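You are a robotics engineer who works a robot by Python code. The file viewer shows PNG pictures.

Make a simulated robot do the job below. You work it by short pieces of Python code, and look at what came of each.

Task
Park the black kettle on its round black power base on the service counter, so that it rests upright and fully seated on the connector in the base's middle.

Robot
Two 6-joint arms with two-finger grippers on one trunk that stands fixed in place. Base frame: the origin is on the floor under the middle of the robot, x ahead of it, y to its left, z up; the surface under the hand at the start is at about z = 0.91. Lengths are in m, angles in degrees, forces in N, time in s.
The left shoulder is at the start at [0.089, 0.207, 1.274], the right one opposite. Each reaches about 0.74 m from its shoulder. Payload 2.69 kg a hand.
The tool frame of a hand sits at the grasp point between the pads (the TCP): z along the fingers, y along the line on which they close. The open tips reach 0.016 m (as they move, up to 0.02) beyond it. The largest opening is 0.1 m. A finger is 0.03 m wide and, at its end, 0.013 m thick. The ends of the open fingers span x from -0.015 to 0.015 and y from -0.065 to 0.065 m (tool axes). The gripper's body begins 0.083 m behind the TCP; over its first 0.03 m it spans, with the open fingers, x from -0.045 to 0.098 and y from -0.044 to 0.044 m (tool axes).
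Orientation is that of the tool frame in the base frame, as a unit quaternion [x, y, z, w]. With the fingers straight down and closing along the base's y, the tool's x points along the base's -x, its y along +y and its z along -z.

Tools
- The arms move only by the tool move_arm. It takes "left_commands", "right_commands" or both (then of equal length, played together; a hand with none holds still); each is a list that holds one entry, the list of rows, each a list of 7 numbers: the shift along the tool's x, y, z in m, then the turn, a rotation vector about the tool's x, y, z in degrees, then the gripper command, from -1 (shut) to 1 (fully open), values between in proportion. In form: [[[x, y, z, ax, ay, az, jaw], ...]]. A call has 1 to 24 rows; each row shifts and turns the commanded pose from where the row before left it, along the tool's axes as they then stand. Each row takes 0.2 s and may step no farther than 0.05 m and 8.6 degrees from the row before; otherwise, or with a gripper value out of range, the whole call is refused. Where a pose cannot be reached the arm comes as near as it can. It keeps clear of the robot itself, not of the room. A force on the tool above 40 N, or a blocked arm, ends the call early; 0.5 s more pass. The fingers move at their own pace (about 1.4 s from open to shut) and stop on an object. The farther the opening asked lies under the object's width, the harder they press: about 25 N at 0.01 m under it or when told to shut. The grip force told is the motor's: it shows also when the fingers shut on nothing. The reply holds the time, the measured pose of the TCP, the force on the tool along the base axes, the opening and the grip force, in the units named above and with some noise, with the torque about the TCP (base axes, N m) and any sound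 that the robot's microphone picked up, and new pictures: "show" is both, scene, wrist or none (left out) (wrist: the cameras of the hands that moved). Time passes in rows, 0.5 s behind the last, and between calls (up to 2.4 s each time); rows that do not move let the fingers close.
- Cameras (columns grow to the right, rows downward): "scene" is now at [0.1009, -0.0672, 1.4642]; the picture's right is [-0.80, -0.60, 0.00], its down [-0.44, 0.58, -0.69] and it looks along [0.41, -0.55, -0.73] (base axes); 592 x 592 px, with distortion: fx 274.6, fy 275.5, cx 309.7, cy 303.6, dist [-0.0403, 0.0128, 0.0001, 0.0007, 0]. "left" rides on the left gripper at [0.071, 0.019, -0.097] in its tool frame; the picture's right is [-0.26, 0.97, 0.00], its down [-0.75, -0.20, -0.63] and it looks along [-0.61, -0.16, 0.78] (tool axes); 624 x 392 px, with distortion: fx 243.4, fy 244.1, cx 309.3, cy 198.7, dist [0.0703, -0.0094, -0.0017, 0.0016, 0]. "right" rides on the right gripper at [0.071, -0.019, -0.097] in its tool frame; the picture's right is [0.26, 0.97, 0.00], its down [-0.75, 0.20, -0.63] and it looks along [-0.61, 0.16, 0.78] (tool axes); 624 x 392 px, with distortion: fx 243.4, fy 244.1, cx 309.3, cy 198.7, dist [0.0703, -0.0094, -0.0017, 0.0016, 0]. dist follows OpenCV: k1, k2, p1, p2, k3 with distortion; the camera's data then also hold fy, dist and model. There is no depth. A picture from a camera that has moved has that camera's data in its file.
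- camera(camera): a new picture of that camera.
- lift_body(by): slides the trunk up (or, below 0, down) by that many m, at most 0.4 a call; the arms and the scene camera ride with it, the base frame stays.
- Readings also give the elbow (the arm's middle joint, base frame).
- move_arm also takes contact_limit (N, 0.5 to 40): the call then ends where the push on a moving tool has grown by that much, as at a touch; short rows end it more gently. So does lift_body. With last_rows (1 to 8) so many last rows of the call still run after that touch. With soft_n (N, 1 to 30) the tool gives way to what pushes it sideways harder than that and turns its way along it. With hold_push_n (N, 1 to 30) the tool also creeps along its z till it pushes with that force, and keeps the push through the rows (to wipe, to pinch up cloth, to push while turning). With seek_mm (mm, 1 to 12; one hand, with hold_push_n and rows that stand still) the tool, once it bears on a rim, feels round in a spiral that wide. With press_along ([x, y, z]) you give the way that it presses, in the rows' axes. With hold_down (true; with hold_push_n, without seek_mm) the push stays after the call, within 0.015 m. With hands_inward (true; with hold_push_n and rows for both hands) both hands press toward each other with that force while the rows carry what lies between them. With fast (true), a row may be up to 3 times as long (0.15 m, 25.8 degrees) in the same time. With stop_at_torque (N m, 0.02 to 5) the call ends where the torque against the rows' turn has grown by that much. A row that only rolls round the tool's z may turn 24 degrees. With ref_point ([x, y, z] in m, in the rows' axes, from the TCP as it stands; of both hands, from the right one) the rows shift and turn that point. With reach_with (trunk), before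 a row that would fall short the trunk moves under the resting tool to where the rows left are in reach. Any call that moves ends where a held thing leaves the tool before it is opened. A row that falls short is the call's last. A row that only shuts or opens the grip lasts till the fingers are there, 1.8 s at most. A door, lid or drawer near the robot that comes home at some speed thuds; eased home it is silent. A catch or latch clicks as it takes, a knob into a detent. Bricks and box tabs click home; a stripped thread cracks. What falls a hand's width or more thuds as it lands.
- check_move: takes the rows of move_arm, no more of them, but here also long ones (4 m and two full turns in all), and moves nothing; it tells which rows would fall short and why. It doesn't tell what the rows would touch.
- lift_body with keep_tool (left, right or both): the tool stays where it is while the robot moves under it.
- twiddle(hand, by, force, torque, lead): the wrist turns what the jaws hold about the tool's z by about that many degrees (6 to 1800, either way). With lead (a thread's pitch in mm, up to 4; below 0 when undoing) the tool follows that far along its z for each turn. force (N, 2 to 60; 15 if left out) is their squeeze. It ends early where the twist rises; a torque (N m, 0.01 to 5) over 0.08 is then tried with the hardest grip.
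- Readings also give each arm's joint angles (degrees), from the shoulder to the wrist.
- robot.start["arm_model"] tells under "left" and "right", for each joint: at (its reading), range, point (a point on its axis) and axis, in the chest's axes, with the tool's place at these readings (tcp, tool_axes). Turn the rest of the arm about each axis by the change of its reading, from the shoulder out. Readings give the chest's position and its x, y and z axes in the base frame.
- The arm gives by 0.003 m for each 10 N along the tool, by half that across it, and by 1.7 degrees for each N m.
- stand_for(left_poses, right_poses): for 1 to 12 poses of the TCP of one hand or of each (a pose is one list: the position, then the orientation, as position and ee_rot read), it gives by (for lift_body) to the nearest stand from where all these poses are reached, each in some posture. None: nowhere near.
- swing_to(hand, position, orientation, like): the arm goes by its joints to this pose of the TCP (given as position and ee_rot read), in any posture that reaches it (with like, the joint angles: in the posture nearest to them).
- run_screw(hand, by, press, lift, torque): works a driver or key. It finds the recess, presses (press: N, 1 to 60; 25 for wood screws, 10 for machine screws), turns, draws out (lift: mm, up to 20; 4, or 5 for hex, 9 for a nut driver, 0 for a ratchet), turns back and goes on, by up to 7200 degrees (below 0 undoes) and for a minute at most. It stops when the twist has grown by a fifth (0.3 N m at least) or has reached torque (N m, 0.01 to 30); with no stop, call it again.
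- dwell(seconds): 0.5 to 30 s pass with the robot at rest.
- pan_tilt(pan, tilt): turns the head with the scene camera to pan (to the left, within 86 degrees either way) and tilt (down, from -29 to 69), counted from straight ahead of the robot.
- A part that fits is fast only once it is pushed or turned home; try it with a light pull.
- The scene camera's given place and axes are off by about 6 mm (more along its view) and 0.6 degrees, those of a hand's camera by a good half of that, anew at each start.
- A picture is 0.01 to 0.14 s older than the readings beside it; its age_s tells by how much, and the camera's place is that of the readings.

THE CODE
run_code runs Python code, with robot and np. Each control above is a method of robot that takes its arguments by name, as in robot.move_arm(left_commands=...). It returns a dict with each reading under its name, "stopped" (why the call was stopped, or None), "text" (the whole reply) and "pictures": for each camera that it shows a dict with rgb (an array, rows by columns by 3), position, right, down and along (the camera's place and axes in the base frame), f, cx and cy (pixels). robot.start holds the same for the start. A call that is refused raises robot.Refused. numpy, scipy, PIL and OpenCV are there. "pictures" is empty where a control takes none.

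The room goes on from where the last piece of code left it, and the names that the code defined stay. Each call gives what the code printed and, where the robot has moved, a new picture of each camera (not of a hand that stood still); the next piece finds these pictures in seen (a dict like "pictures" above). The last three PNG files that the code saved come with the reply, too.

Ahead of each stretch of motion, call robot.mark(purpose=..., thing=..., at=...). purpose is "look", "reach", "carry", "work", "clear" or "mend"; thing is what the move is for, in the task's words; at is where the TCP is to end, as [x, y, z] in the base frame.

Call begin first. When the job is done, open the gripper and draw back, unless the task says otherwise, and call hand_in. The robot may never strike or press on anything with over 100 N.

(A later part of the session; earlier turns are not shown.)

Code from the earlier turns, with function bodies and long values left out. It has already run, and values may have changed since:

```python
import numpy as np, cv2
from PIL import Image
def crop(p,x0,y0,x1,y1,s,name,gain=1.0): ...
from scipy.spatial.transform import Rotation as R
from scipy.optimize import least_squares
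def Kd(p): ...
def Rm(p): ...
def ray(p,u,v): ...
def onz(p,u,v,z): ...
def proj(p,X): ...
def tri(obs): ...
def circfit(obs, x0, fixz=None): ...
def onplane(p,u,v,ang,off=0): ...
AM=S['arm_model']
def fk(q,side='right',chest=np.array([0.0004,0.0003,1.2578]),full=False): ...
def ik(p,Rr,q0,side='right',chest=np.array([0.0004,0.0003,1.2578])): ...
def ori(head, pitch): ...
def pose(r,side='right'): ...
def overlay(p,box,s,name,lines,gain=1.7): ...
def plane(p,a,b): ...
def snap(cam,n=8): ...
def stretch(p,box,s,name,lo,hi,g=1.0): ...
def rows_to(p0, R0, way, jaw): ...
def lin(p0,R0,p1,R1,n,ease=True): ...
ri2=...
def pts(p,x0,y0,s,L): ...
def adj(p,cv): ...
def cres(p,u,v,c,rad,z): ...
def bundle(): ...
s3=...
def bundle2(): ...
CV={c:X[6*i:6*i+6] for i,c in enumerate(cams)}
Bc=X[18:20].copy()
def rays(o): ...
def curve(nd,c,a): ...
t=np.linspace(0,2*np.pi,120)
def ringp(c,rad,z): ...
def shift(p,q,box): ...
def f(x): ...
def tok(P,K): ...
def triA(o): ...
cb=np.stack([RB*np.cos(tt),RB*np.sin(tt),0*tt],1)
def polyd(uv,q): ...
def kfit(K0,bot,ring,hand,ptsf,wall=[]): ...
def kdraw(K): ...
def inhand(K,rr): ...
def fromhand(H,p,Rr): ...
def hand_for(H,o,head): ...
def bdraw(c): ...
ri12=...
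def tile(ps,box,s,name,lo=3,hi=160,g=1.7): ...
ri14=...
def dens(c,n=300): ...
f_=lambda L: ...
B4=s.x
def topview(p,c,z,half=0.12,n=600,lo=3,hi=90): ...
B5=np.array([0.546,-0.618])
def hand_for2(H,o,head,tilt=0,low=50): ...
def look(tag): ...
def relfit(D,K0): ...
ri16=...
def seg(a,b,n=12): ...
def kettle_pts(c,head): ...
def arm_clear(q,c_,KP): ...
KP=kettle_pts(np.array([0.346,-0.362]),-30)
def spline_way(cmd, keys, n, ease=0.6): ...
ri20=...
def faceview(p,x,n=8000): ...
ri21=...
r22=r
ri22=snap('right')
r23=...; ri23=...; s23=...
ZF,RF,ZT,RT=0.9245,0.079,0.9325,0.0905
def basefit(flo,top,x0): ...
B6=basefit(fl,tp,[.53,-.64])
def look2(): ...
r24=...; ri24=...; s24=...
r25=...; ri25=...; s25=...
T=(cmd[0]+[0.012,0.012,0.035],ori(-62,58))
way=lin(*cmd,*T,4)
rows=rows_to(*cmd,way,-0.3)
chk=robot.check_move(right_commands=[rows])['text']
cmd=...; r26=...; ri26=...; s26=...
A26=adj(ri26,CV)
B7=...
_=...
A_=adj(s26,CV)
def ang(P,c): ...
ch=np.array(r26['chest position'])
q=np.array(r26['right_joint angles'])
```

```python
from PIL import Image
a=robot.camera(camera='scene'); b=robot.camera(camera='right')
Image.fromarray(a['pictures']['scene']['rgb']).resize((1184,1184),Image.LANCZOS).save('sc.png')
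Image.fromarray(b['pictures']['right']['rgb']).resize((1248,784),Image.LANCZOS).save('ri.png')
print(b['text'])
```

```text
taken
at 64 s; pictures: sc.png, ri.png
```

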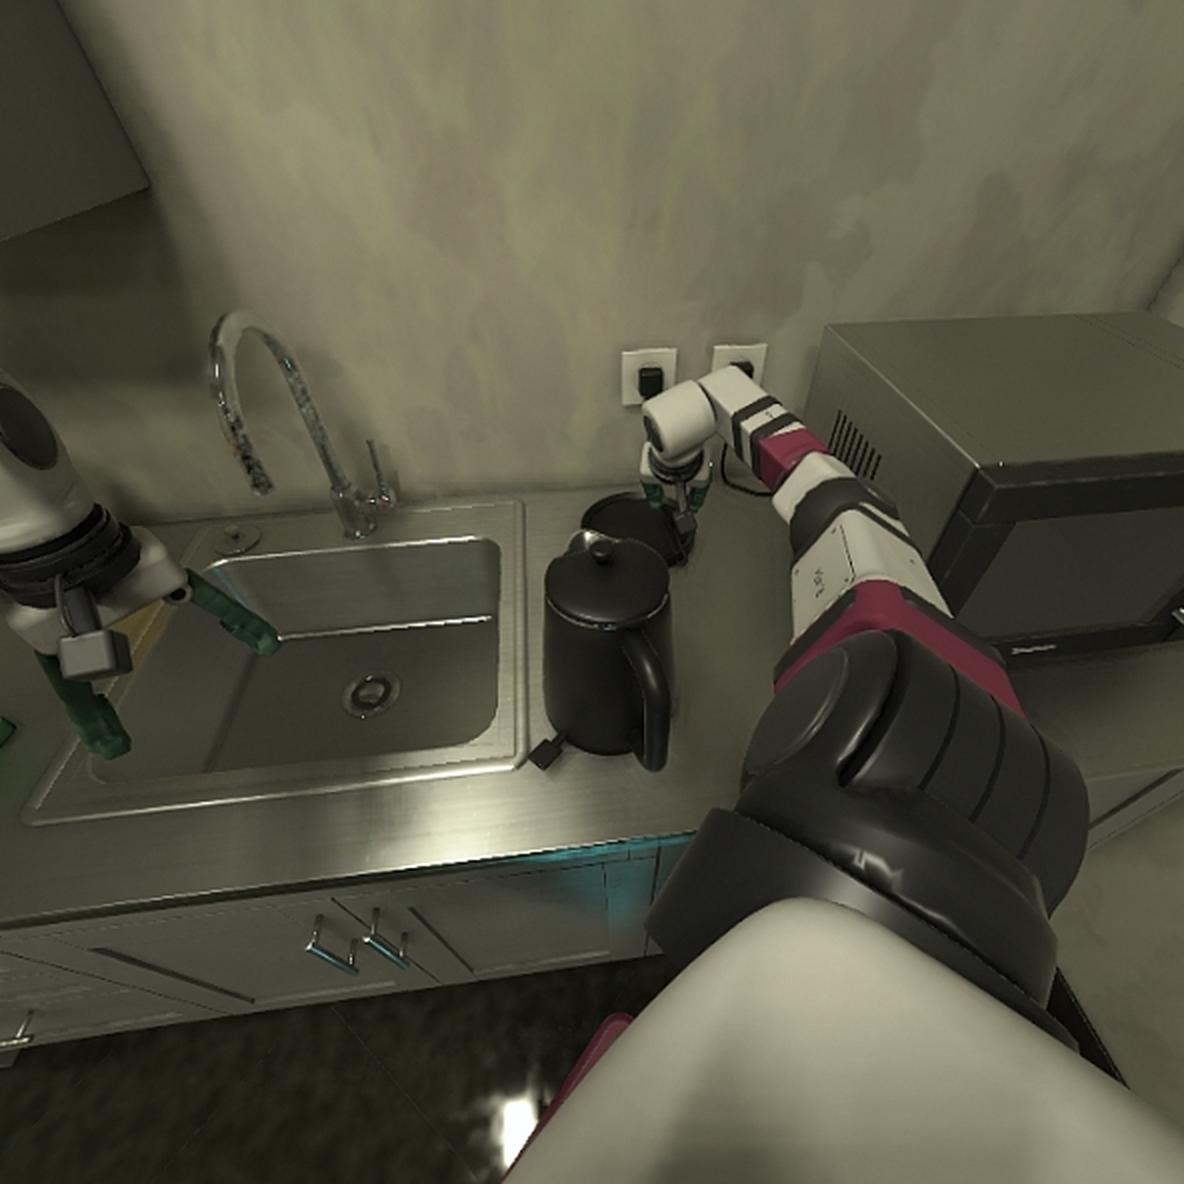

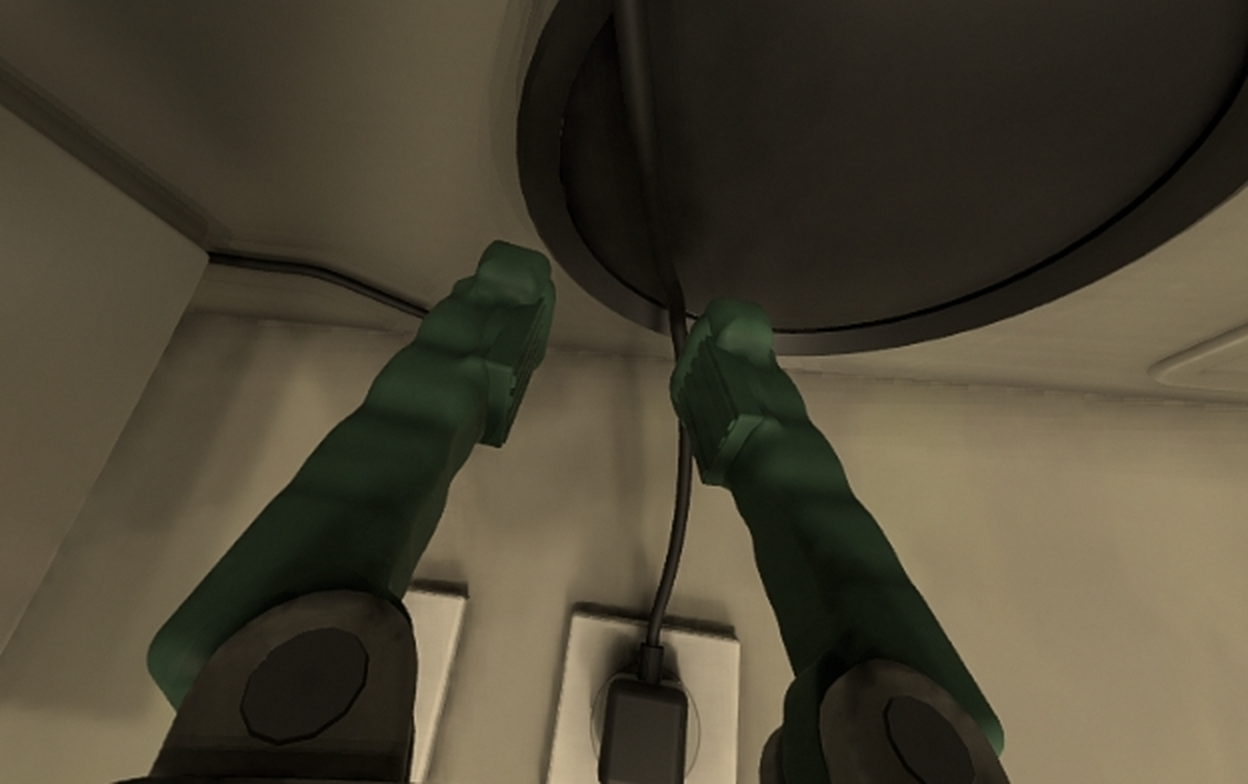

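```python
tile([s23,s24,s25,s26],(315,245,360,295),8,'t1.png',3,120,1.7)
ims=[]
for p_ in [ri20,ri22,ri23,ri24]:
    im=p_.get('rgbf',p_['rgb'].astype(np.float32))[0:300,150:624]
    ims.append((np.clip((cv2.resize(im,None,fx=1.6,fy=1.6,interpolation=cv2.INTER_CUBIC)-3)/(120-3),0,1)**(1/1.7)*255).astype(np.uint8))
Image.fromarray(np.concatenate([np.concatenate(ims[:2],1),np.concatenate(ims[2:],1)],0)).save('t2.png')
stretch(robot.start['pictures']['scene'],(270,170,400,300),8,'t3.png',3,140,1.6)
```

```text
at 64 s; pictures: t1.png, t2.png, t3.png
```

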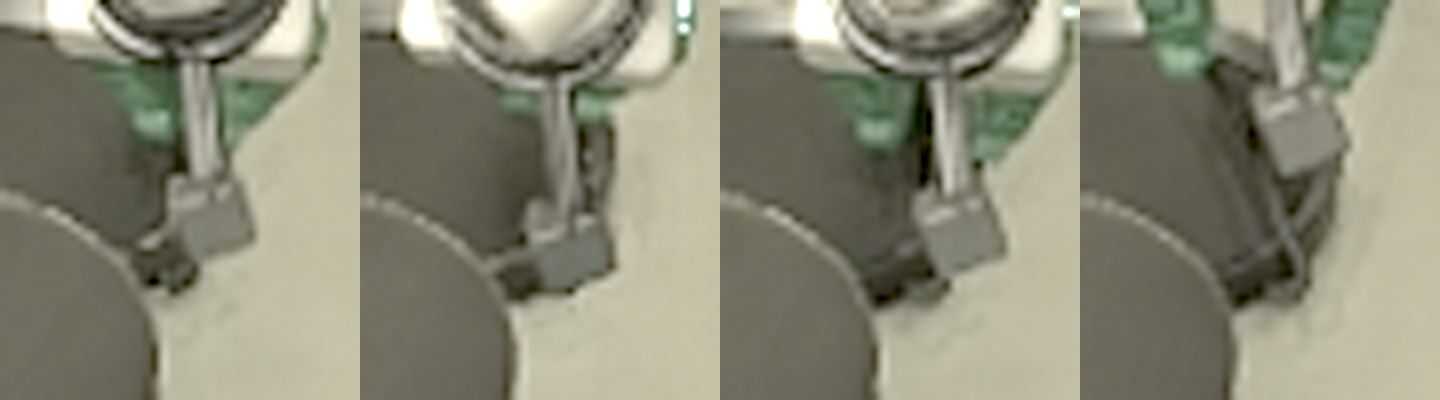

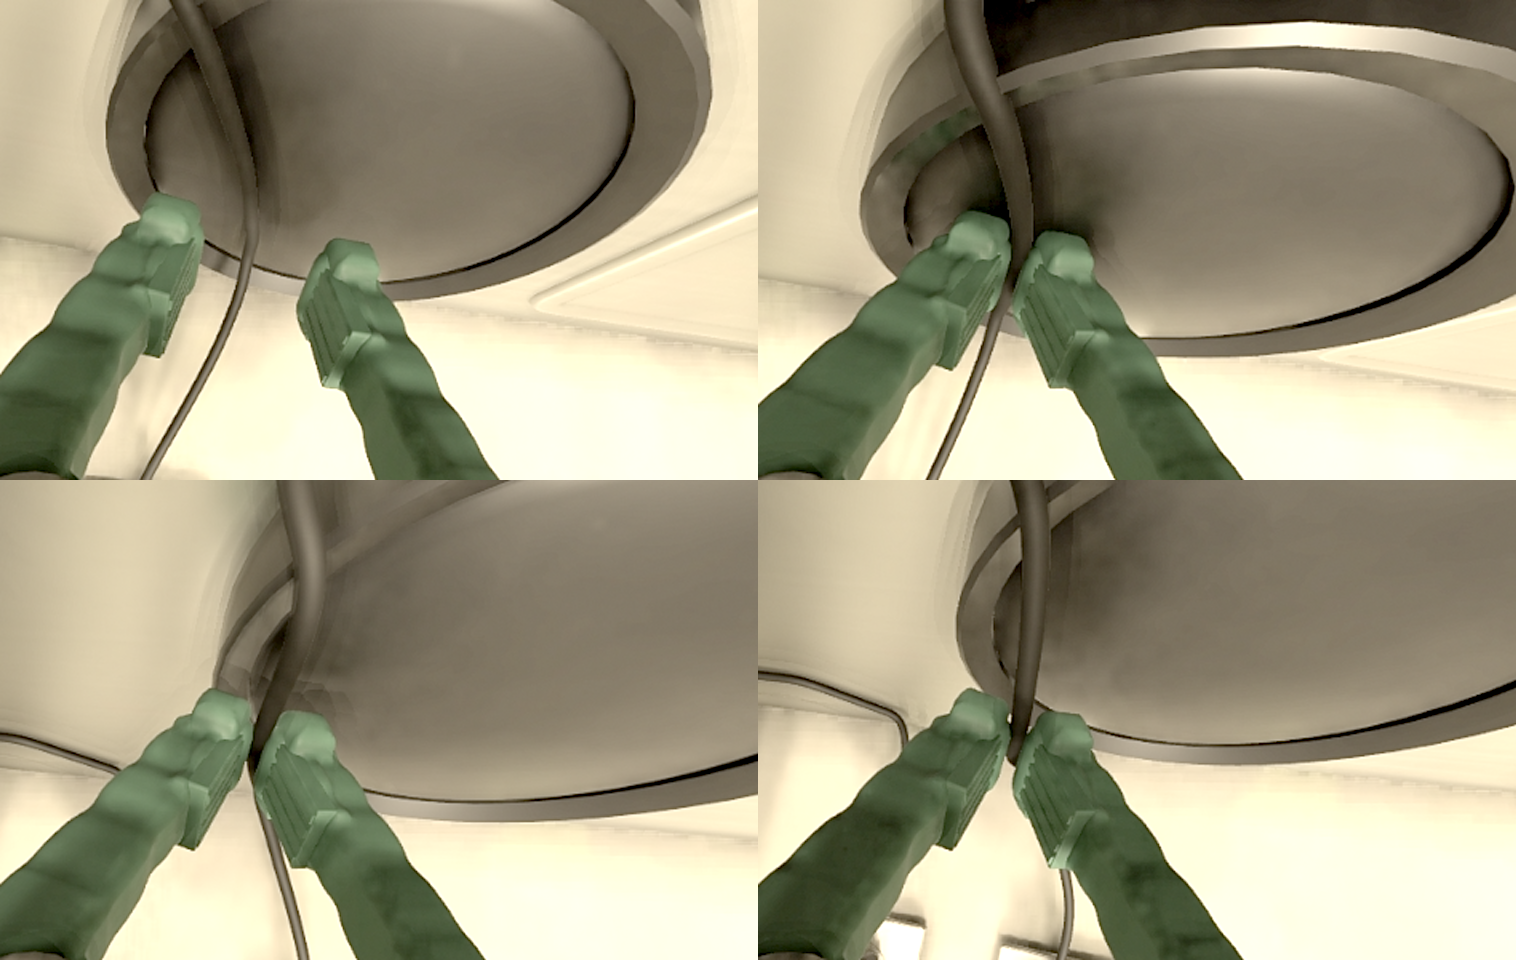

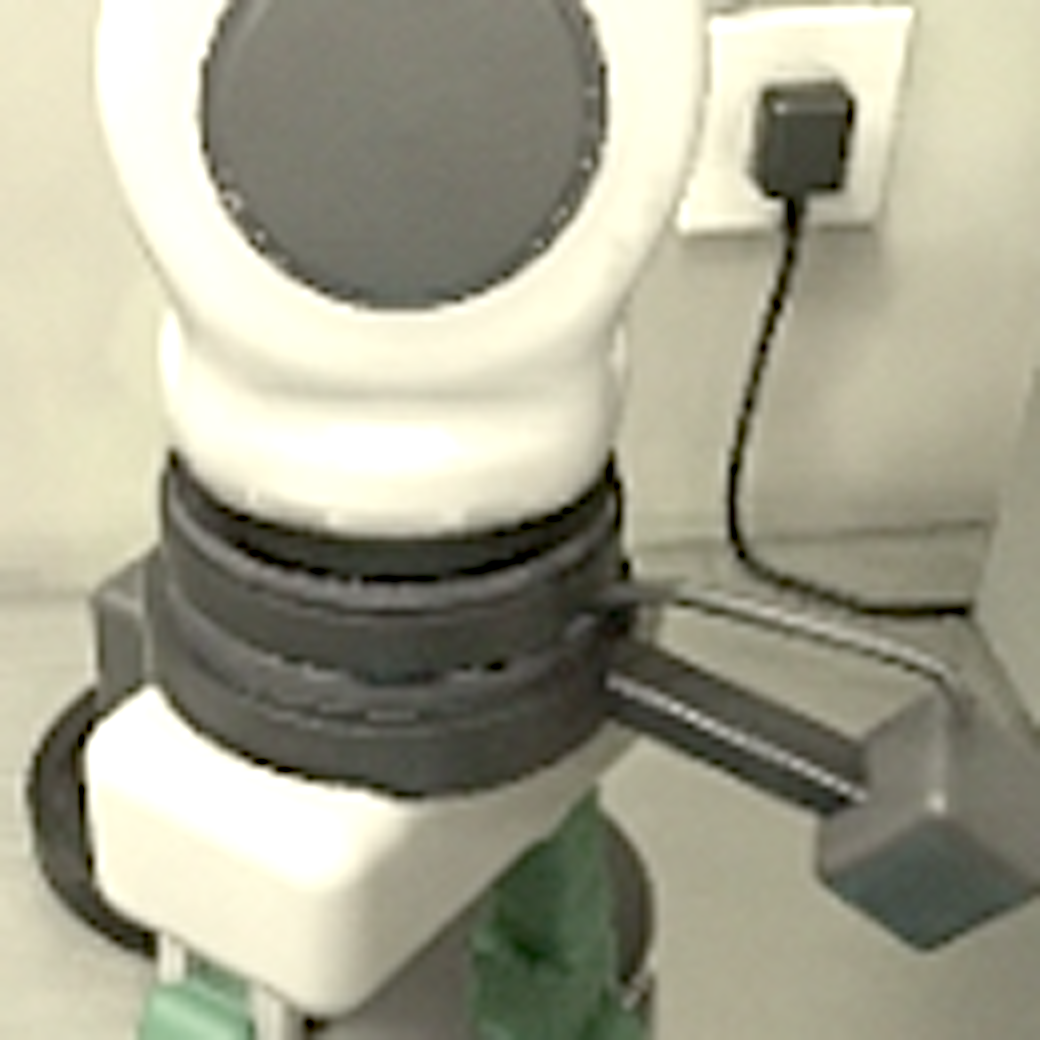

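```python
for p_ in [ri20,ri22,ri23,ri24,ri25,ri26]: p_['cam']='right'
fl=pts(ri24,150,0,1.6,[(758,202),(642,238),(542,258),(442,265),(362,260),(235,140),(247,95)])
tp=pts(ri24,150,0,1.6,[(758,238),(642,267),(542,281),(442,285),(362,279),(199,130),(207,185),(217,70)])
c24=basefit(fl,tp,B7)
A24=adj(ri24,CV)
p24,R24=pose(r24); print('tcp',p24,'tip',p24+R24@[0.012,0,0.016])
e24=np.r_[c24+0.092*np.array([np.cos(np.radians(167)),np.sin(np.radians(167))]),0.92]
print('exit',e24)
for u,v in [(272,2),(277,40),(275,80),(270,140),(265,200),(261,250),(257,280)]:
    _,uu,vv=pts(ri24,150,0,1.6,[(u,v)])[0]
    print((u,v),[np.round(onz(A24,uu,vv,z),4) for z in (0.928,0.94,0.955)])
overlay(A24,(230,0,430,200),5,'t1.png',[(ringp(c24,RF,ZF),(255,0,255)),(ringp(c24,RT,ZT),(0,255,0))],gain=2.2)
stretch(ri23,(230,0,430,200),5,'t2.png',3,100,1.6)
stretch(ri25,(230,0,430,200),5,'t3.png',3,100,1.6)
```

```text
[ 0.5016 -0.6322] [-0.0228 -0.0531] 0.0578 [-0.8  0.9  0.2 -1.  -3.7  0.2  0.1  4.5  2.4  1.3 -0.3 -2.2  1.7  0.5
 -0.8]
tcp [ 0.4423 -0.6562  0.9787] tip [ 0.4431 -0.6581  0.9588]
exit [ 0.412  -0.6115  0.92  ]
(272, 2) [array([ 0.4129, -0.6259,  0.928 ]), array([ 0.4075, -0.616 ,  0.94  ]), array([ 0.4008, -0.6036,  0.955 ])]
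(277, 40) [array([ 0.419 , -0.6316,  0.928 ]), array([ 0.4127, -0.6208,  0.94  ]), array([ 0.4048, -0.6073,  0.955 ])]
(275, 80) [array([ 0.4258, -0.6406,  0.928 ]), array([ 0.4184, -0.6284,  0.94  ]), array([ 0.4091, -0.6131,  0.955 ])]
(270, 140) [array([ 0.4398, -0.6602,  0.928 ]), array([ 0.4302, -0.6449,  0.94  ]), array([ 0.4182, -0.6257,  0.955 ])]
(265, 200) [array([ 0.4633, -0.6931,  0.928 ]), array([ 0.45  , -0.6725,  0.94  ]), array([ 0.4333, -0.6468,  0.955 ])]
(261, 250) [array([ 0.4994, -0.7435,  0.928 ]), array([ 0.4803, -0.7149,  0.94  ]), array([ 0.4565, -0.6792,  0.955 ])]
(257, 280) [array([ 0.5376, -0.7987,  0.928 ]), array([ 0.5124, -0.7614,  0.94  ]), array([ 0.481 , -0.7147,  0.955 ])]
at 64 s; pictures: t1.png, t2.png, t3.png
```

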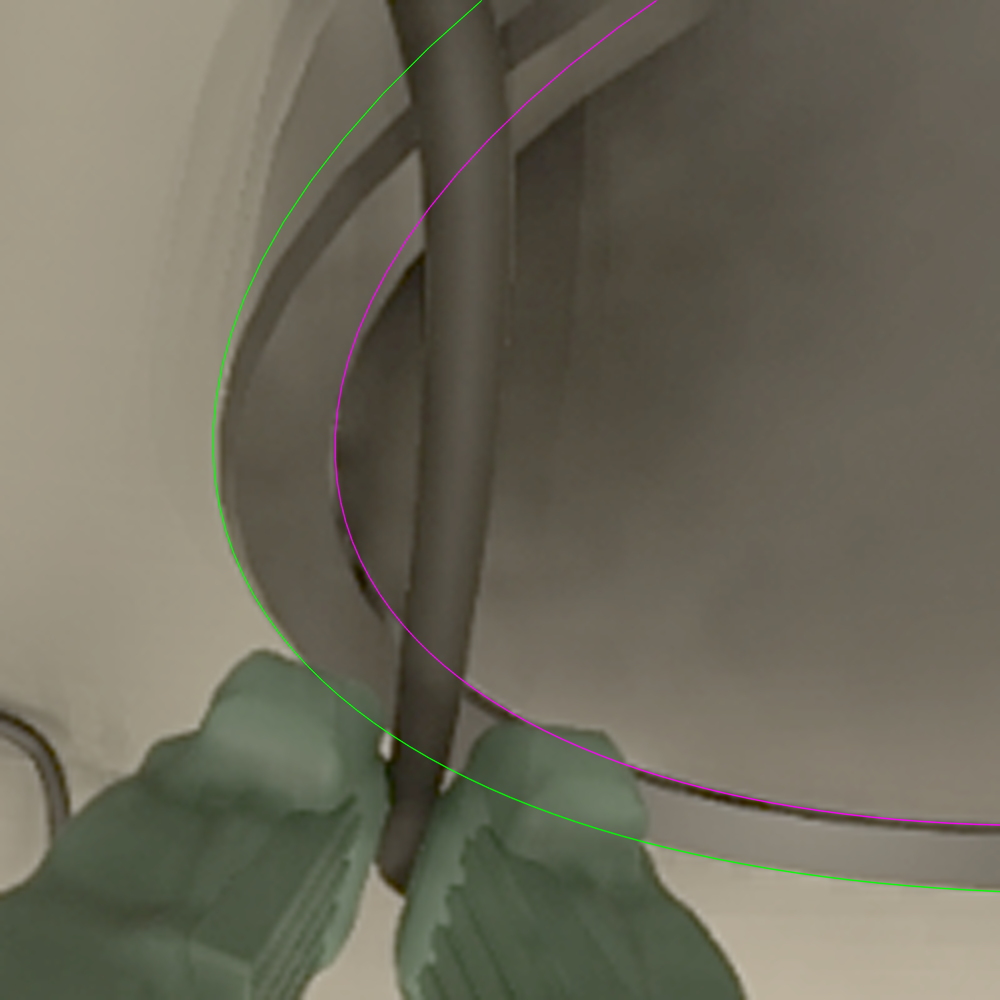

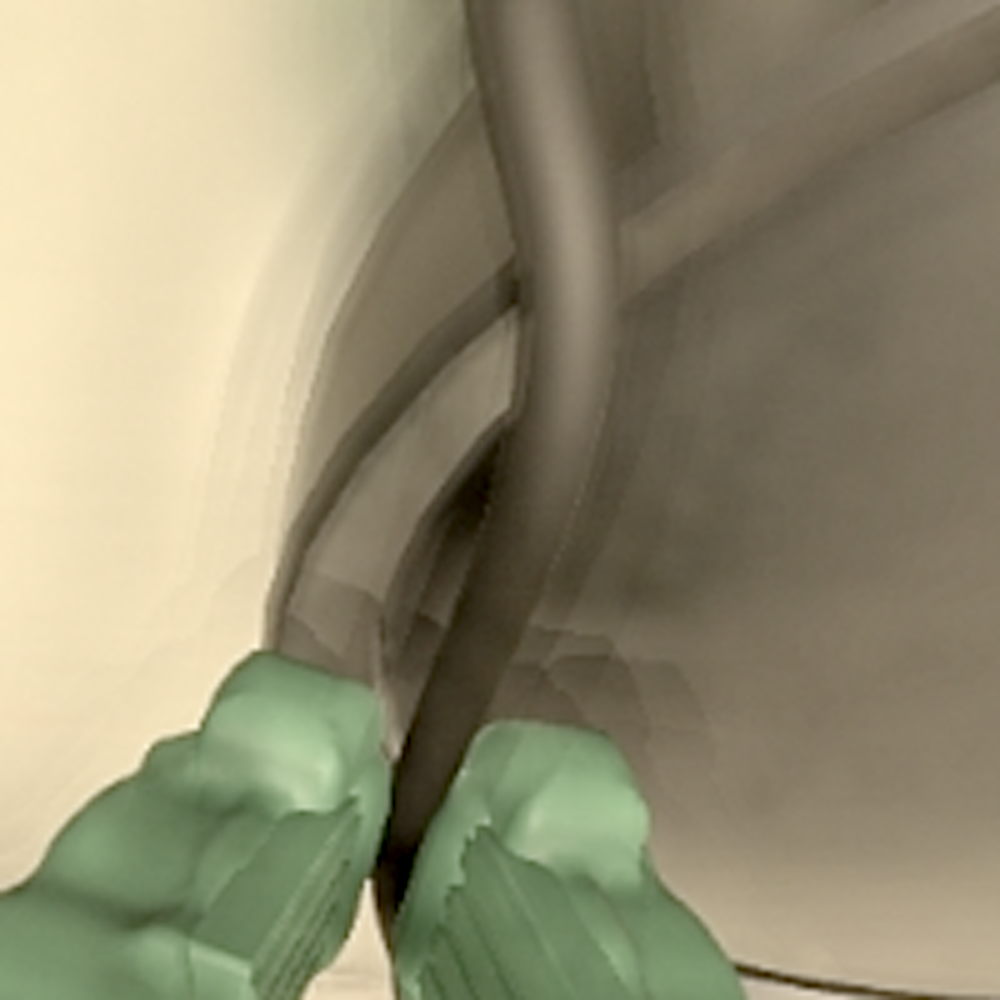

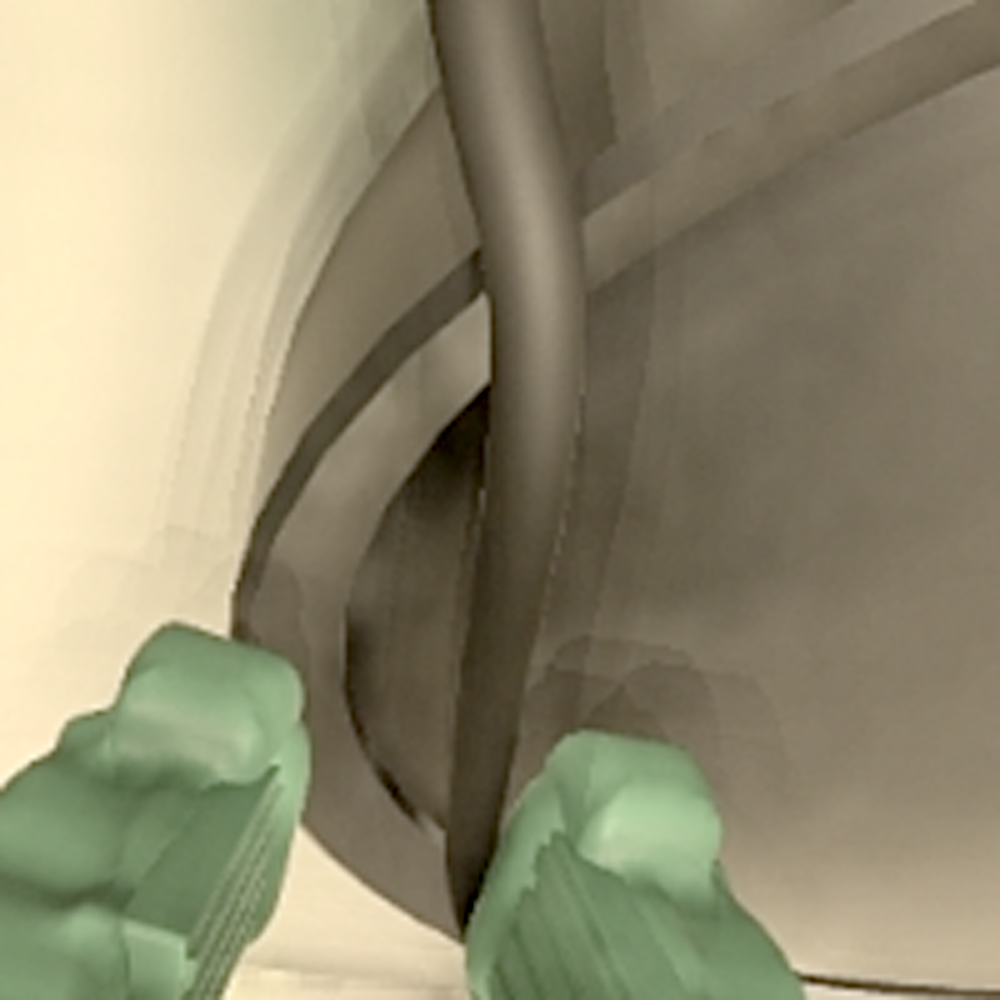

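```python
def hd(Rr): 
    z=Rr[:,2]; y=Rr[:,1]
    return np.degrees(np.arctan2(y[1],y[0]))-90, np.degrees(np.arcsin(-z[2]))
def ring3(x,rad,z):
    M=R.from_rotvec([x[2],x[3],0]).as_matrix()
    P=np.stack([rad*np.cos(t),rad*np.sin(t),z-0.912+0*t],1)@M.T
    low=(np.stack([0.092*np.cos(t),0.092*np.sin(t),0*t],1)@M.T)[:,2].min()
    return P+[x[0],x[1],0.912-low]
# ri24 with tilt
fl2=fl+pts(ri24,230,0,5,[(420,255),(365,330),(560,120),(650,50)])
tp2=tp+pts(ri24,230,0,5,[(400,110),(300,215),(240,330),(560,2)])
def f(x):
    a=proj(A24,ring3(x,RF,ZF)); b=proj(A24,ring3(x,RT,ZT))
    return [polyd(a,np.array([u,v])) for _,u,v in fl2[:-2]]+[polyd(b,np.array([u,v])) for _,u,v in tp2]
s_=least_squares(f,[*c24,0.01,0.02],x_scale=[.01,.01,.05,.05],loss='soft_l1'); print(s_.x[:2],np.degrees(s_.x[2:]),s_.fun.round(1))
x24=s_.x; rr_=ring3(x24,RT,ZT); print('rim z range',rr_[:,2].min(),rr_[:,2].max(),rr_[rr_[:,2].argmax()])
overlay(A24,(230,0,624,200),3,'t1.png',[(ring3(x24,RF,ZF),(255,0,255)),(ring3(x24,RT,ZT),(0,255,0))],gain=2.2)
for nm,rr,im,uv,z in [('22',r22,ri22,pts(ri22,150,0,1.6,[(228,95)])[0][1:],0.936),('23',r23,ri23,pts(ri23,230,0,5,[(568,240)])[0][1:],0.936),('24',r24,ri24,pts(ri24,230,0,5,[(462,90)])[0][1:],None),('25',r25,ri25,pts(ri25,230,0,5,[(530,220)])[0][1:],0.936)]:
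    p_,R_=pose(rr); A=adj(im,CV)
    if z is None: z=rr_[:,2].max()+0.003
    P=onz(A,*uv,z); print(nm,'hand heading/pitch',np.round(hd(R_),1),'crossing',P.round(4),'in tool',(R_.T@(P-p_)).round(4),rr['right_force'],rr['right_torque'],rr['right_grip_width'],rr['right_gripper_force'])
```

```text
[ 0.5027 -0.6343] [-0.0478  0.1999] [-1.4  1.2  0.9 -0.  -2.4  0.5 -1.5  1.7  0.1  4.2  2.7  1.8  0.5 -1.2
  1.1  1.9 -3.9 -0.  -1.2 -0.1  3.5]
rim z range 0.9325052468652684 0.9331543715055256 [ 0.4148 -0.6556  0.9332]
22 hand heading/pitch [-53.9  55. ] crossing [ 0.4598 -0.5997  0.936 ] in tool [ 0.0517 -0.019  -0.0237] [-0.8, 1.0, 0.3] [-0.02, 0.01, 0.05] 0.0043 24.7
23 hand heading/pitch [-65.   55.1] crossing [ 0.4226 -0.6198  0.936 ] in tool [ 0.0561 -0.0049 -0.0126] [0.7, 1.1, 0.3] [0.01, -0.02, 0.06] 0.0043 25.3
24 hand heading/pitch [-64.9  47.3] crossing [ 0.4129 -0.6226  0.9362] in tool [ 0.0604 -0.0121  0.0023] [-1.1, 0.2, -2.4] [-0.02, 0.0, 0.04] 0.0043 25.0
25 hand heading/pitch [-64.7  55. ] crossing [ 0.4081 -0.6195  0.936 ] in tool [ 0.0567 -0.0069 -0.0129] [0.0, 0.7, 1.3] [-0.02, 0.0, 0.03] 0.0205 0.6
at 64 s; pictures: t1.png
```

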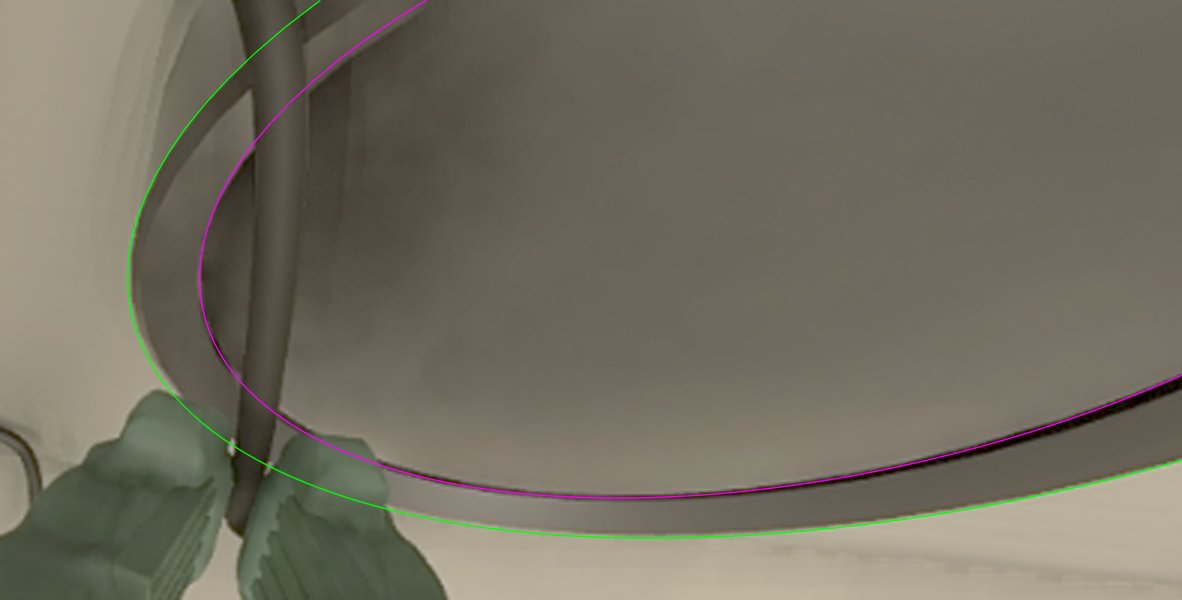

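```python
print('kettle bottom radius',np.linalg.norm(cb[0][:2]),cb[0], 'ranges',AM['right']['range'])
q26=np.array(r26['right_joint angles']); ch0=np.array(r26['chest position']) if 'chest position' in r26 else None
print([k for k in r26.keys()])
ch0=np.array([-0.0002,-0.0008,1.2597])
rg=np.array(AM['right']['range'])
def test(p,Rr,dz,q0=q26):
    ch=ch0+[0,0,dz]; q,e=ik(np.array(p),Rr,q0,chest=ch)
    m=np.minimum(q-rg[:,0],rg[:,1]-q); m[2]=99
    return q,e,m.min(),int(m.argmin()),arm_clear(q,ch,KP)
for dz in (0,0.06,0.12):
  for pit in (50,60,70,80):
    out=[]
    for P,h in [((0.505,-0.635,0.947),-62),((0.562,-0.592,0.947),-50)]:
        q,e,m,j,cl=test(P,ori(h,pit),dz); out.append('e%.2f m%.0f j%d cl%.3f(%d)'%(e,m,j+1,cl.min(),cl.argmin()))
    print(dz,pit,out)
```

```text
kettle bottom radius 0.07965173184767052 [0.0797 0.     0.    ] ranges [[-66.0, 170.0], [-23.0, 147.0], [0.0, 0.0], [2.0, 144.0], [-164.0, 164.0], [-115.0, 115.0], [-172.0, 172.0]]
['stopped', 'text', 'time_s', 'left_position', 'left_ee_rot', 'left_force', 'left_torque', 'left_grip_width', 'left_gripper_force', 'left_joint angles', 'left_elbow', 'right_position', 'right_ee_rot', 'right_force', 'right_torque', 'right_grip_width', 'right_gripper_force', 'right_joint angles', 'right_elbow', "right joints allow a turn about the tool's z of", 'trunk travel left (down, up)', 'chest position', 'chest axes', 'head pan, tilt', 'pictures']
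0 50 ['e0.00 m7 j5 cl0.034(1)', 'e0.00 m7 j5 cl-0.002(1)']
0 60 ['e0.00 m13 j5 cl0.032(1)', 'e0.29 m3 j4 cl0.017(1)']
0 70 ['e1.45 m2 j4 cl0.046(1)', 'e2.34 m1 j7 cl0.026(1)']
0 80 ['e3.61 m1 j4 cl0.054(1)', 'e4.53 m0 j7 cl0.033(1)']
0.06 50 ['e0.00 m3 j5 cl0.031(2)', 'e0.43 m4 j4 cl0.016(1)']
0.06 60 ['e1.08 m3 j4 cl0.049(1)', 'e1.95 m3 j4 cl0.029(1)']
0.06 70 ['e2.88 m2 j4 cl0.060(1)', 'e3.79 m1 j7 cl0.040(1)']
0.06 80 ['e4.89 m1 j4 cl0.069(1)', 'e5.83 m0 j7 cl0.048(1)']
0.12 50 ['e2.18 m2 j5 cl0.033(2)', 'e3.06 m5 j4 cl0.019(2)']
0.12 60 ['e3.35 m3 j4 cl0.052(2)', 'e4.25 m3 j4 cl0.038(2)']
0.12 70 ['e4.89 m1 j4 cl0.058(5)', 'e5.82 m0 j7 cl0.047(5)']
0.12 80 ['e6.70 m0 j4 cl0.057(5)', 'e7.66 m0 j7 cl0.044(5)']
at 64 s; pictures: none, as the robot has not moved
```

```python
def trace(im,rr,L,x0,y0,s,zs):
    A=adj(im,CV); p_,R_=pose(rr); h=np.radians(hd(R_)[0]); e1=np.array([np.cos(h),np.sin(h)]); e2=np.array([-e1[1],e1[0]])
    for _,u,v in pts(im,x0,y0,s,L):
        o=[]
        for z in zs:
            P=onz(A,u,v,z); o.append('z%.3f: along %.4f left %.4f'%(z,(P[:2]-p_[:2])@e1,(P[:2]-p_[:2])@e2))
        print('   ',' | '.join(o))
print('23'); trace(ri23,r23,[(520,0),(547,130),(568,250),(562,380),(525,510),(482,640),(440,750),(412,830)],230,0,5,(0.928,0.932,0.936,0.94))
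print('25'); trace(ri25,r25,[(487,0),(510,130),(533,250),(535,380),(518,520),(497,650),(483,780),(472,880)],230,0,5,(0.928,0.932,0.936))
print('22'); trace(ri22,r22,[(205,2),(210,45),(228,95),(247,140),(258,190),(262,235),(260,265)],150,0,1.6,(0.928,0.932,0.936))
im=np.concatenate([topview(ri20,B5,0.928,0.13,640),topview(ri26,B7,0.928,0.13,640)],1); Image.fromarray(im).save('t1.png')
stretch(ri22,(230,0,430,200),5,'t2.png',3,100,1.6)
stretch(ri20,(200,0,400,330),3,'t3.png',3,100,1.6)
```

```text
23
    z0.928: along -0.0583 left -0.0105 | z0.932: along -0.0610 left -0.0108 | z0.936: along -0.0638 left -0.0112 | z0.940: along -0.0665 left -0.0116
    z0.928: along -0.0525 left -0.0069 | z0.932: along -0.0555 left -0.0075 | z0.936: along -0.0586 left -0.0081 | z0.940: along -0.0617 left -0.0086
    z0.928: along -0.0458 left -0.0031 | z0.932: along -0.0493 left -0.0039 | z0.936: along -0.0527 left -0.0047 | z0.940: along -0.0562 left -0.0055
    z0.928: along -0.0361 left -0.0000 | z0.932: along -0.0401 left -0.0010 | z0.936: along -0.0441 left -0.0020 | z0.940: along -0.0481 left -0.0029
    z0.928: along -0.0225 left 0.0017 | z0.932: along -0.0273 left 0.0006 | z0.936: along -0.0321 left -0.0005 | z0.940: along -0.0368 left -0.0015
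    z0.928: along -0.0036 left 0.0035 | z0.932: along -0.0094 left 0.0023 | z0.936: along -0.0153 left 0.0011 | z0.940: along -0.0212 left -0.0001
    z0.928: along 0.0193 left 0.0050 | z0.932: along 0.0121 left 0.0037 | z0.936: along 0.0049 left 0.0025 | z0.940: along -0.0023 left 0.0012
    z0.928: along 0.0419 left 0.0068 | z0.932: along 0.0334 left 0.0054 | z0.936: along 0.0249 left 0.0041 | z0.940: along 0.0164 left 0.0027
25
    z0.928: along -0.0581 left -0.0118 | z0.932: along -0.0609 left -0.0121 | z0.936: along -0.0636 left -0.0124
    z0.928: along -0.0520 left -0.0086 | z0.932: along -0.0551 left -0.0090 | z0.936: along -0.0582 left -0.0095
    z0.928: along -0.0452 left -0.0048 | z0.932: along -0.0487 left -0.0055 | z0.936: along -0.0522 left -0.0062
    z0.928: along -0.0354 left -0.0013 | z0.932: along -0.0395 left -0.0022 | z0.936: along -0.0435 left -0.0031
    z0.928: along -0.0209 left 0.0021 | z0.932: along -0.0258 left 0.0010 | z0.936: along -0.0307 left -0.0001
    z0.928: along -0.0021 left 0.0060 | z0.932: along -0.0080 left 0.0047 | z0.936: along -0.0139 left 0.0034
    z0.928: along 0.0248 left 0.0124 | z0.932: along 0.0173 left 0.0107 | z0.936: along 0.0099 left 0.0090
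    z0.928: along 0.0552 left 0.0195 | z0.932: along 0.0460 left 0.0175 | z0.936: along 0.0368 left 0.0154
22
    z0.928: along -0.0620 left -0.0246 | z0.932: along -0.0650 left -0.0242 | z0.936: along -0.0680 left -0.0237
    z0.928: along -0.0560 left -0.0233 | z0.932: along -0.0595 left -0.0229 | z0.936: along -0.0629 left -0.0226
    z0.928: along -0.0479 left -0.0192 | z0.932: along -0.0519 left -0.0191 | z0.936: along -0.0559 left -0.0191
    z0.928: along -0.0386 left -0.0138 | z0.932: along -0.0432 left -0.0141 | z0.936: along -0.0479 left -0.0144
    z0.928: along -0.0234 left -0.0080 | z0.932: along -0.0290 left -0.0087 | z0.936: along -0.0347 left -0.0094
    z0.928: along -0.0025 left -0.0020 | z0.932: along -0.0096 left -0.0031 | z0.936: along -0.0167 left -0.0042
    z0.928: along 0.0181 left 0.0022 | z0.932: along 0.0096 left 0.0008 | z0.936: along 0.0011 left -0.0006
at 64 s; pictures: t1.png, t2.png, t3.png
```

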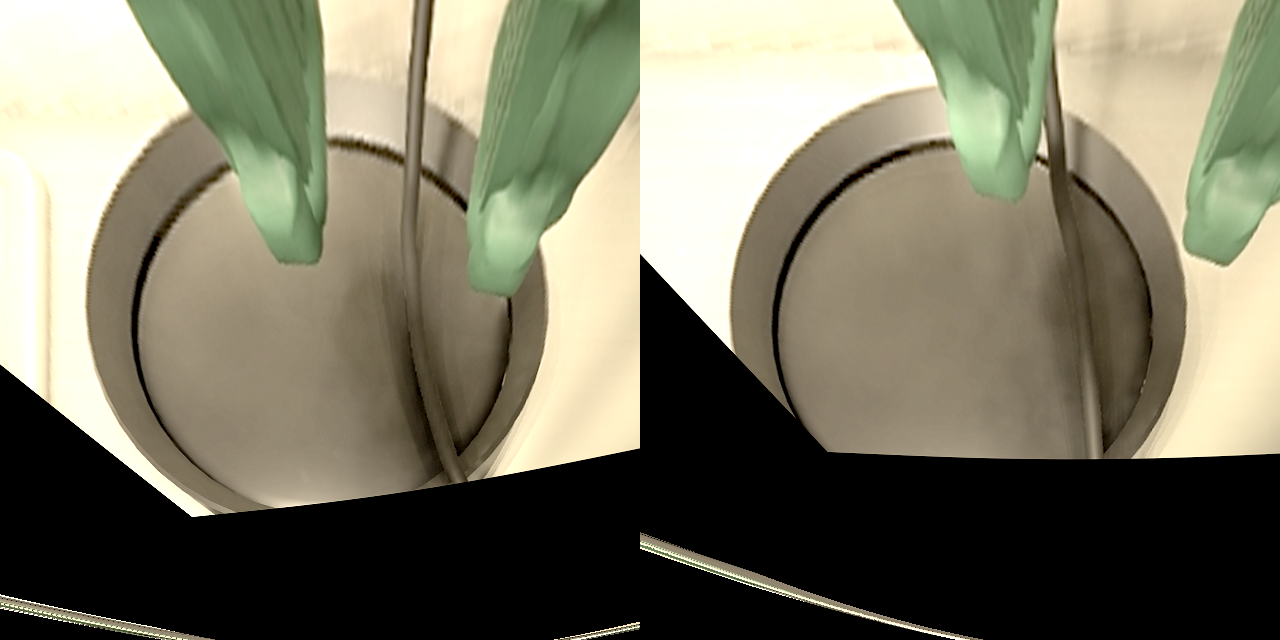

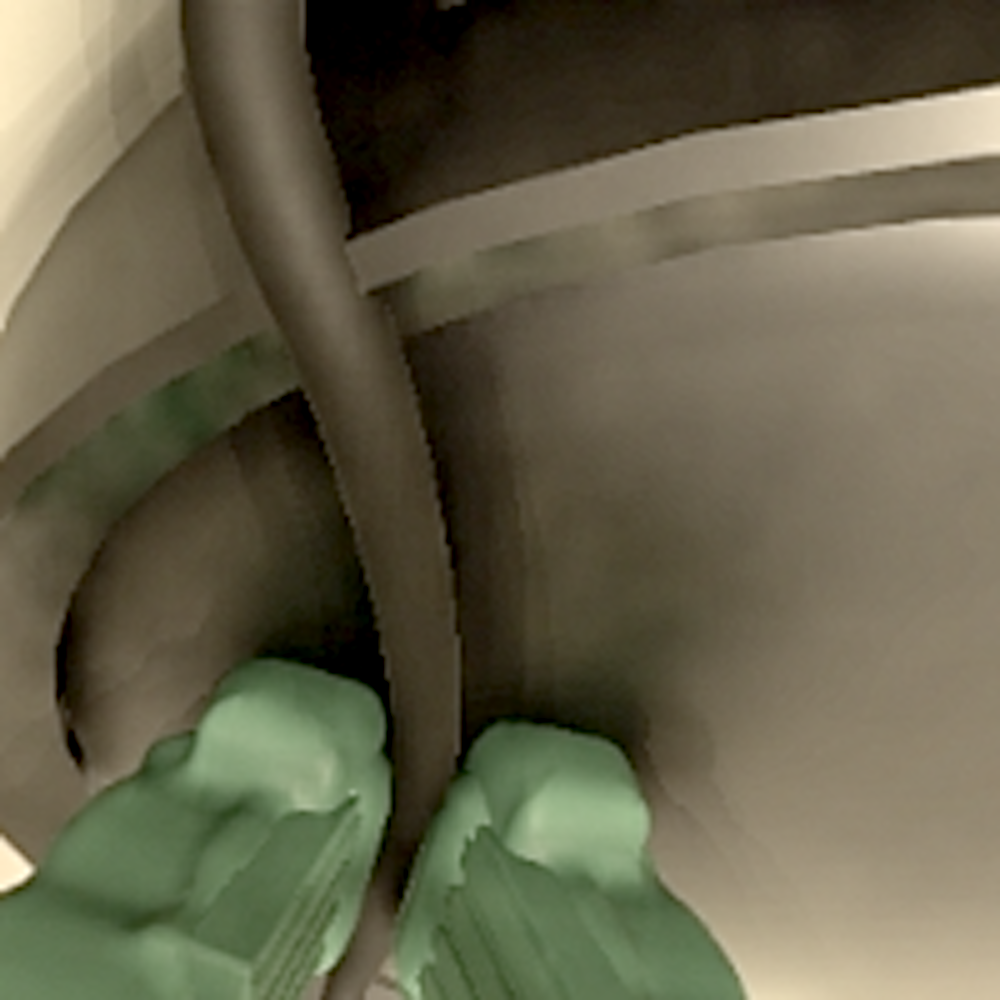

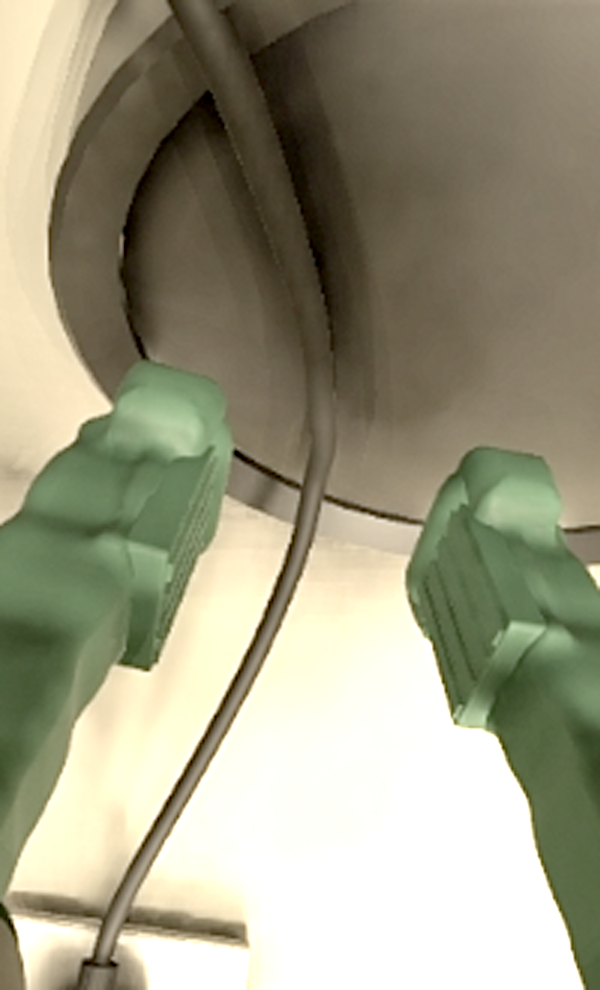

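```python
def autofit(im,c0,rad_z=((RF,ZF),),n=120,w=5,show=None):
    # darkest line along the far floor step
    A=adj(im,CV); g=im.get('rgbf',im['rgb'].astype(np.float32)); gr=g.mean(2); green=(g[...,1]>1.12*g[...,0]+2)
    green=cv2.dilate(green.astype(np.uint8),np.ones((7,7)))>0
    from scipy.ndimage import map_coordinates
    def score(c):
        th=np.radians(np.linspace(-170,40,n)); S=0
        def samp(rad,z):
            uv=proj(A,np.stack([c[0]+rad*np.cos(th),c[1]+rad*np.sin(th),z+0*th],1)); ok=(uv[:,0]>1)&(uv[:,0]<622)&(uv[:,1]>1)&(uv[:,1]<390)
            ok&=~green[np.clip(uv[:,1].round().astype(int),0,391),np.clip(uv[:,0].round().astype(int),0,623)]
            return np.log(map_coordinates(gr,[uv[:,1],uv[:,0]],order=1,mode='nearest')+3),ok
        a,o1=samp(RT+0.001,ZT); b,o2=samp(RT-0.001,ZT); S+=np.sum(np.clip(a-b,-.5,.5)*(o1&o2))
        a,o1=samp(RF+0.0015,ZF+.001); b,o2=samp(RF,ZF); d,o3=samp(RF-0.0025,ZF); S+=np.sum(np.clip(0.5*(a+d)-b,-.5,.5)*(o1&o2&o3))
        return S
    best=np.array(c0,float)
    for st,m in((0.002,8),(0.0005,4)):
        G=[best+[i*st,j*st] for i in range(-m,m+1) for j in range(-m,m+1)]; sc_=[score(c) for c in G]; best=G[int(np.argmax(sc_))]
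    return best,max(sc_)
for nm,im,c0 in[('20',ri20,B5),('22',ri22,B5),('23',ri23,B6),('24',ri24,B7),('25',ri25,B7),('26',ri26,B7)]:
    print(nm,autofit(im,c0))
```

```text
20 (array([ 0.5465, -0.618 ]), np.float32(60.90165))
22 (array([ 0.5495, -0.6185]), np.float32(47.174843))
23 (array([ 0.514 , -0.6293]), np.float32(47.045967))
24 (array([ 0.5022, -0.6328]), np.float32(63.14174))
25 (array([ 0.4977, -0.6303]), np.float32(47.93935))
26 (array([ 0.4992, -0.6283]), np.float32(70.679214))
at 64 s; pictures: none, as the robot has not moved
```

```python
e=lambda a:np.array([np.cos(np.radians(a)),np.sin(np.radians(a))])
PL=np.array([0.565,-0.751,1.065]); B0=np.array([0.521,-0.575]); c0=np.array([0.4995,-0.629])
def simpush(th0,d,cg,n=200):
    c=c0.copy(); th=th0
    for i in range(n):
        r_=0.0905*e(th); pr=np.array([-r_[1],r_[0]]); M=np.eye(2)+np.outer(pr,pr)/cg**2
        v=np.linalg.solve(M,np.array(d)/n); c+=v; th+=np.degrees(pr@v/cg**2)
    return c,167+th-th0
def info(c,ps):
    root=c+0.095*e(ps); d=PL[:2]-root; a=(ps-180)-np.degrees(np.arctan2(d[1],d[0]))
    return 'c %s psi %.0f disp %.3f sink %.3f a %.0f L %.3f'%(c.round(4),ps,np.linalg.norm(c-B0),(0.12-c.sum())/2**.5,a,np.sqrt(d@d+0.145**2))
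print(info(B0,153.5)); print(info(c0,167))
for th0,d in[(250,(0.038,0.066)),(247,(0.040,0.064)),(245,(0.042,0.064)),(252,(0.036,0.07))]:
    for cg in(0.061,0.092): print(th0,d,cg,info(*simpush(th0,d,cg)))
A26=adj(ri26,CV)
print('microwave cord',[onz(A26,u/2,v/2,0.916).round(3) for u,v in[(212,258),(320,270),(425,312)]])
def tcp_for(P,h,pit,zap=0.917,op=0.035):
    s_,c_=np.sin(np.radians(pit)),np.cos(np.radians(pit))
    drop=0.015*c_+0.0186*s_; al=0.0186*c_-0.015*s_-(0.931-zap)/np.tan(np.radians(pit))
    return np.r_[P-al*e(h)-(op/2+0.0115)*e(h+90),zap+drop]
P0=c0+0.0905*e(249); P1=P0+[0.038,0.066]
for dz in(0,-0.02,-0.04):
  for pit in(48,52,56):
    out=[]
    for P,h in[(P0-0.008*e(65),-65),(P1,-60)]:
        T=tcp_for(P,h,pit); q,er,m,j,cl=test(T,ori(h,pit),dz); out.append('%s e%.2f m%.0f j%d q4 %.0f cl%.3f(%d)'%(T.round(3),er,m,j+1,q[3],cl.min(),cl.argmin()))
    print(dz,pit,out)
```

```text
c [ 0.521 -0.575] psi 154 disp 0.000 sink 0.123 a 33 L 0.292
c [ 0.4995 -0.629 ] psi 167 disp 0.058 sink 0.176 a 29 L 0.258
250 (0.038, 0.066) 0.061 c [ 0.5259 -0.5596] psi 175 disp 0.016 sink 0.109 a 51 L 0.281
250 (0.038, 0.066) 0.092 c [ 0.5299 -0.5606] psi 172 disp 0.017 sink 0.107 a 50 L 0.281
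247 (0.04, 0.064) 0.061 c [ 0.5293 -0.5614] psi 174 disp 0.016 sink 0.108 a 51 L 0.279
247 (0.04, 0.064) 0.092 c [ 0.5328 -0.5625] psi 172 disp 0.017 sink 0.106 a 50 L 0.279
245 (0.042, 0.064) 0.061 c [ 0.532  -0.5612] psi 173 disp 0.018 sink 0.105 a 51 L 0.278
245 (0.042, 0.064) 0.092 c [ 0.5353 -0.5624] psi 171 disp 0.019 sink 0.104 a 50 L 0.278
252 (0.036, 0.07) 0.061 c [ 0.5241 -0.5561] psi 174 disp 0.019 sink 0.107 a 51 L 0.285
252 (0.036, 0.07) 0.092 c [ 0.5281 -0.5569] psi 172 disp 0.019 sink 0.105 a 50 L 0.285
microwave cord [array([ 0.36 , -0.871,  0.916]), array([ 0.399, -0.834,  0.916]), array([ 0.449, -0.83 ,  0.916])]
0 48 ['[ 0.442 -0.743  0.941] e0.82 m1 j4 q4 3 cl0.058(0)', '[ 0.486 -0.672  0.941] e0.00 m13 j5 q4 36 cl0.052(0)']
0 52 ['[ 0.442 -0.743  0.941] e1.43 m0 j4 q4 2 cl0.062(0)', '[ 0.486 -0.672  0.941] e0.00 m16 j5 q4 28 cl0.047(0)']
0 56 ['[ 0.442 -0.743  0.941] e2.12 m0 j7 q4 3 cl0.066(0)', '[ 0.486 -0.672  0.941] e0.00 m11 j7 q4 17 cl0.043(0)']
-0.02 48 ['[ 0.442 -0.743  0.941] e0.27 m1 j4 q4 3 cl0.052(0)', '[ 0.486 -0.672  0.941] e0.00 m14 j5 q4 40 cl0.056(0)']
-0.02 52 ['[ 0.442 -0.743  0.941] e0.92 m1 j4 q4 3 cl0.056(0)', '[ 0.486 -0.672  0.941] e0.00 m17 j5 q4 34 cl0.048(0)']
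-0.02 56 ['[ 0.442 -0.743  0.941] e1.65 m0 j7 q4 3 cl0.059(0)', '[ 0.486 -0.672  0.941] e0.00 m14 j7 q4 25 cl0.041(0)']
-0.04 48 ['[ 0.442 -0.743  0.941] e0.00 m9 j7 q4 14 cl0.054(0)', '[ 0.486 -0.672  0.941] e0.00 m15 j5 q4 44 cl0.059(0)']
-0.04 52 ['[ 0.442 -0.743  0.941] e0.49 m1 j4 q4 3 cl0.050(0)', '[ 0.486 -0.672  0.941] e0.00 m18 j5 q4 38 cl0.050(0)']
-0.04 56 ['[ 0.442 -0.743  0.941] e1.24 m0 j7 q4 3 cl0.054(0)', '[ 0.486 -0.672  0.941] e0.00 m16 j7 q4 30 cl0.041(0)']
at 64 s; pictures: none, as the robot has not moved
```

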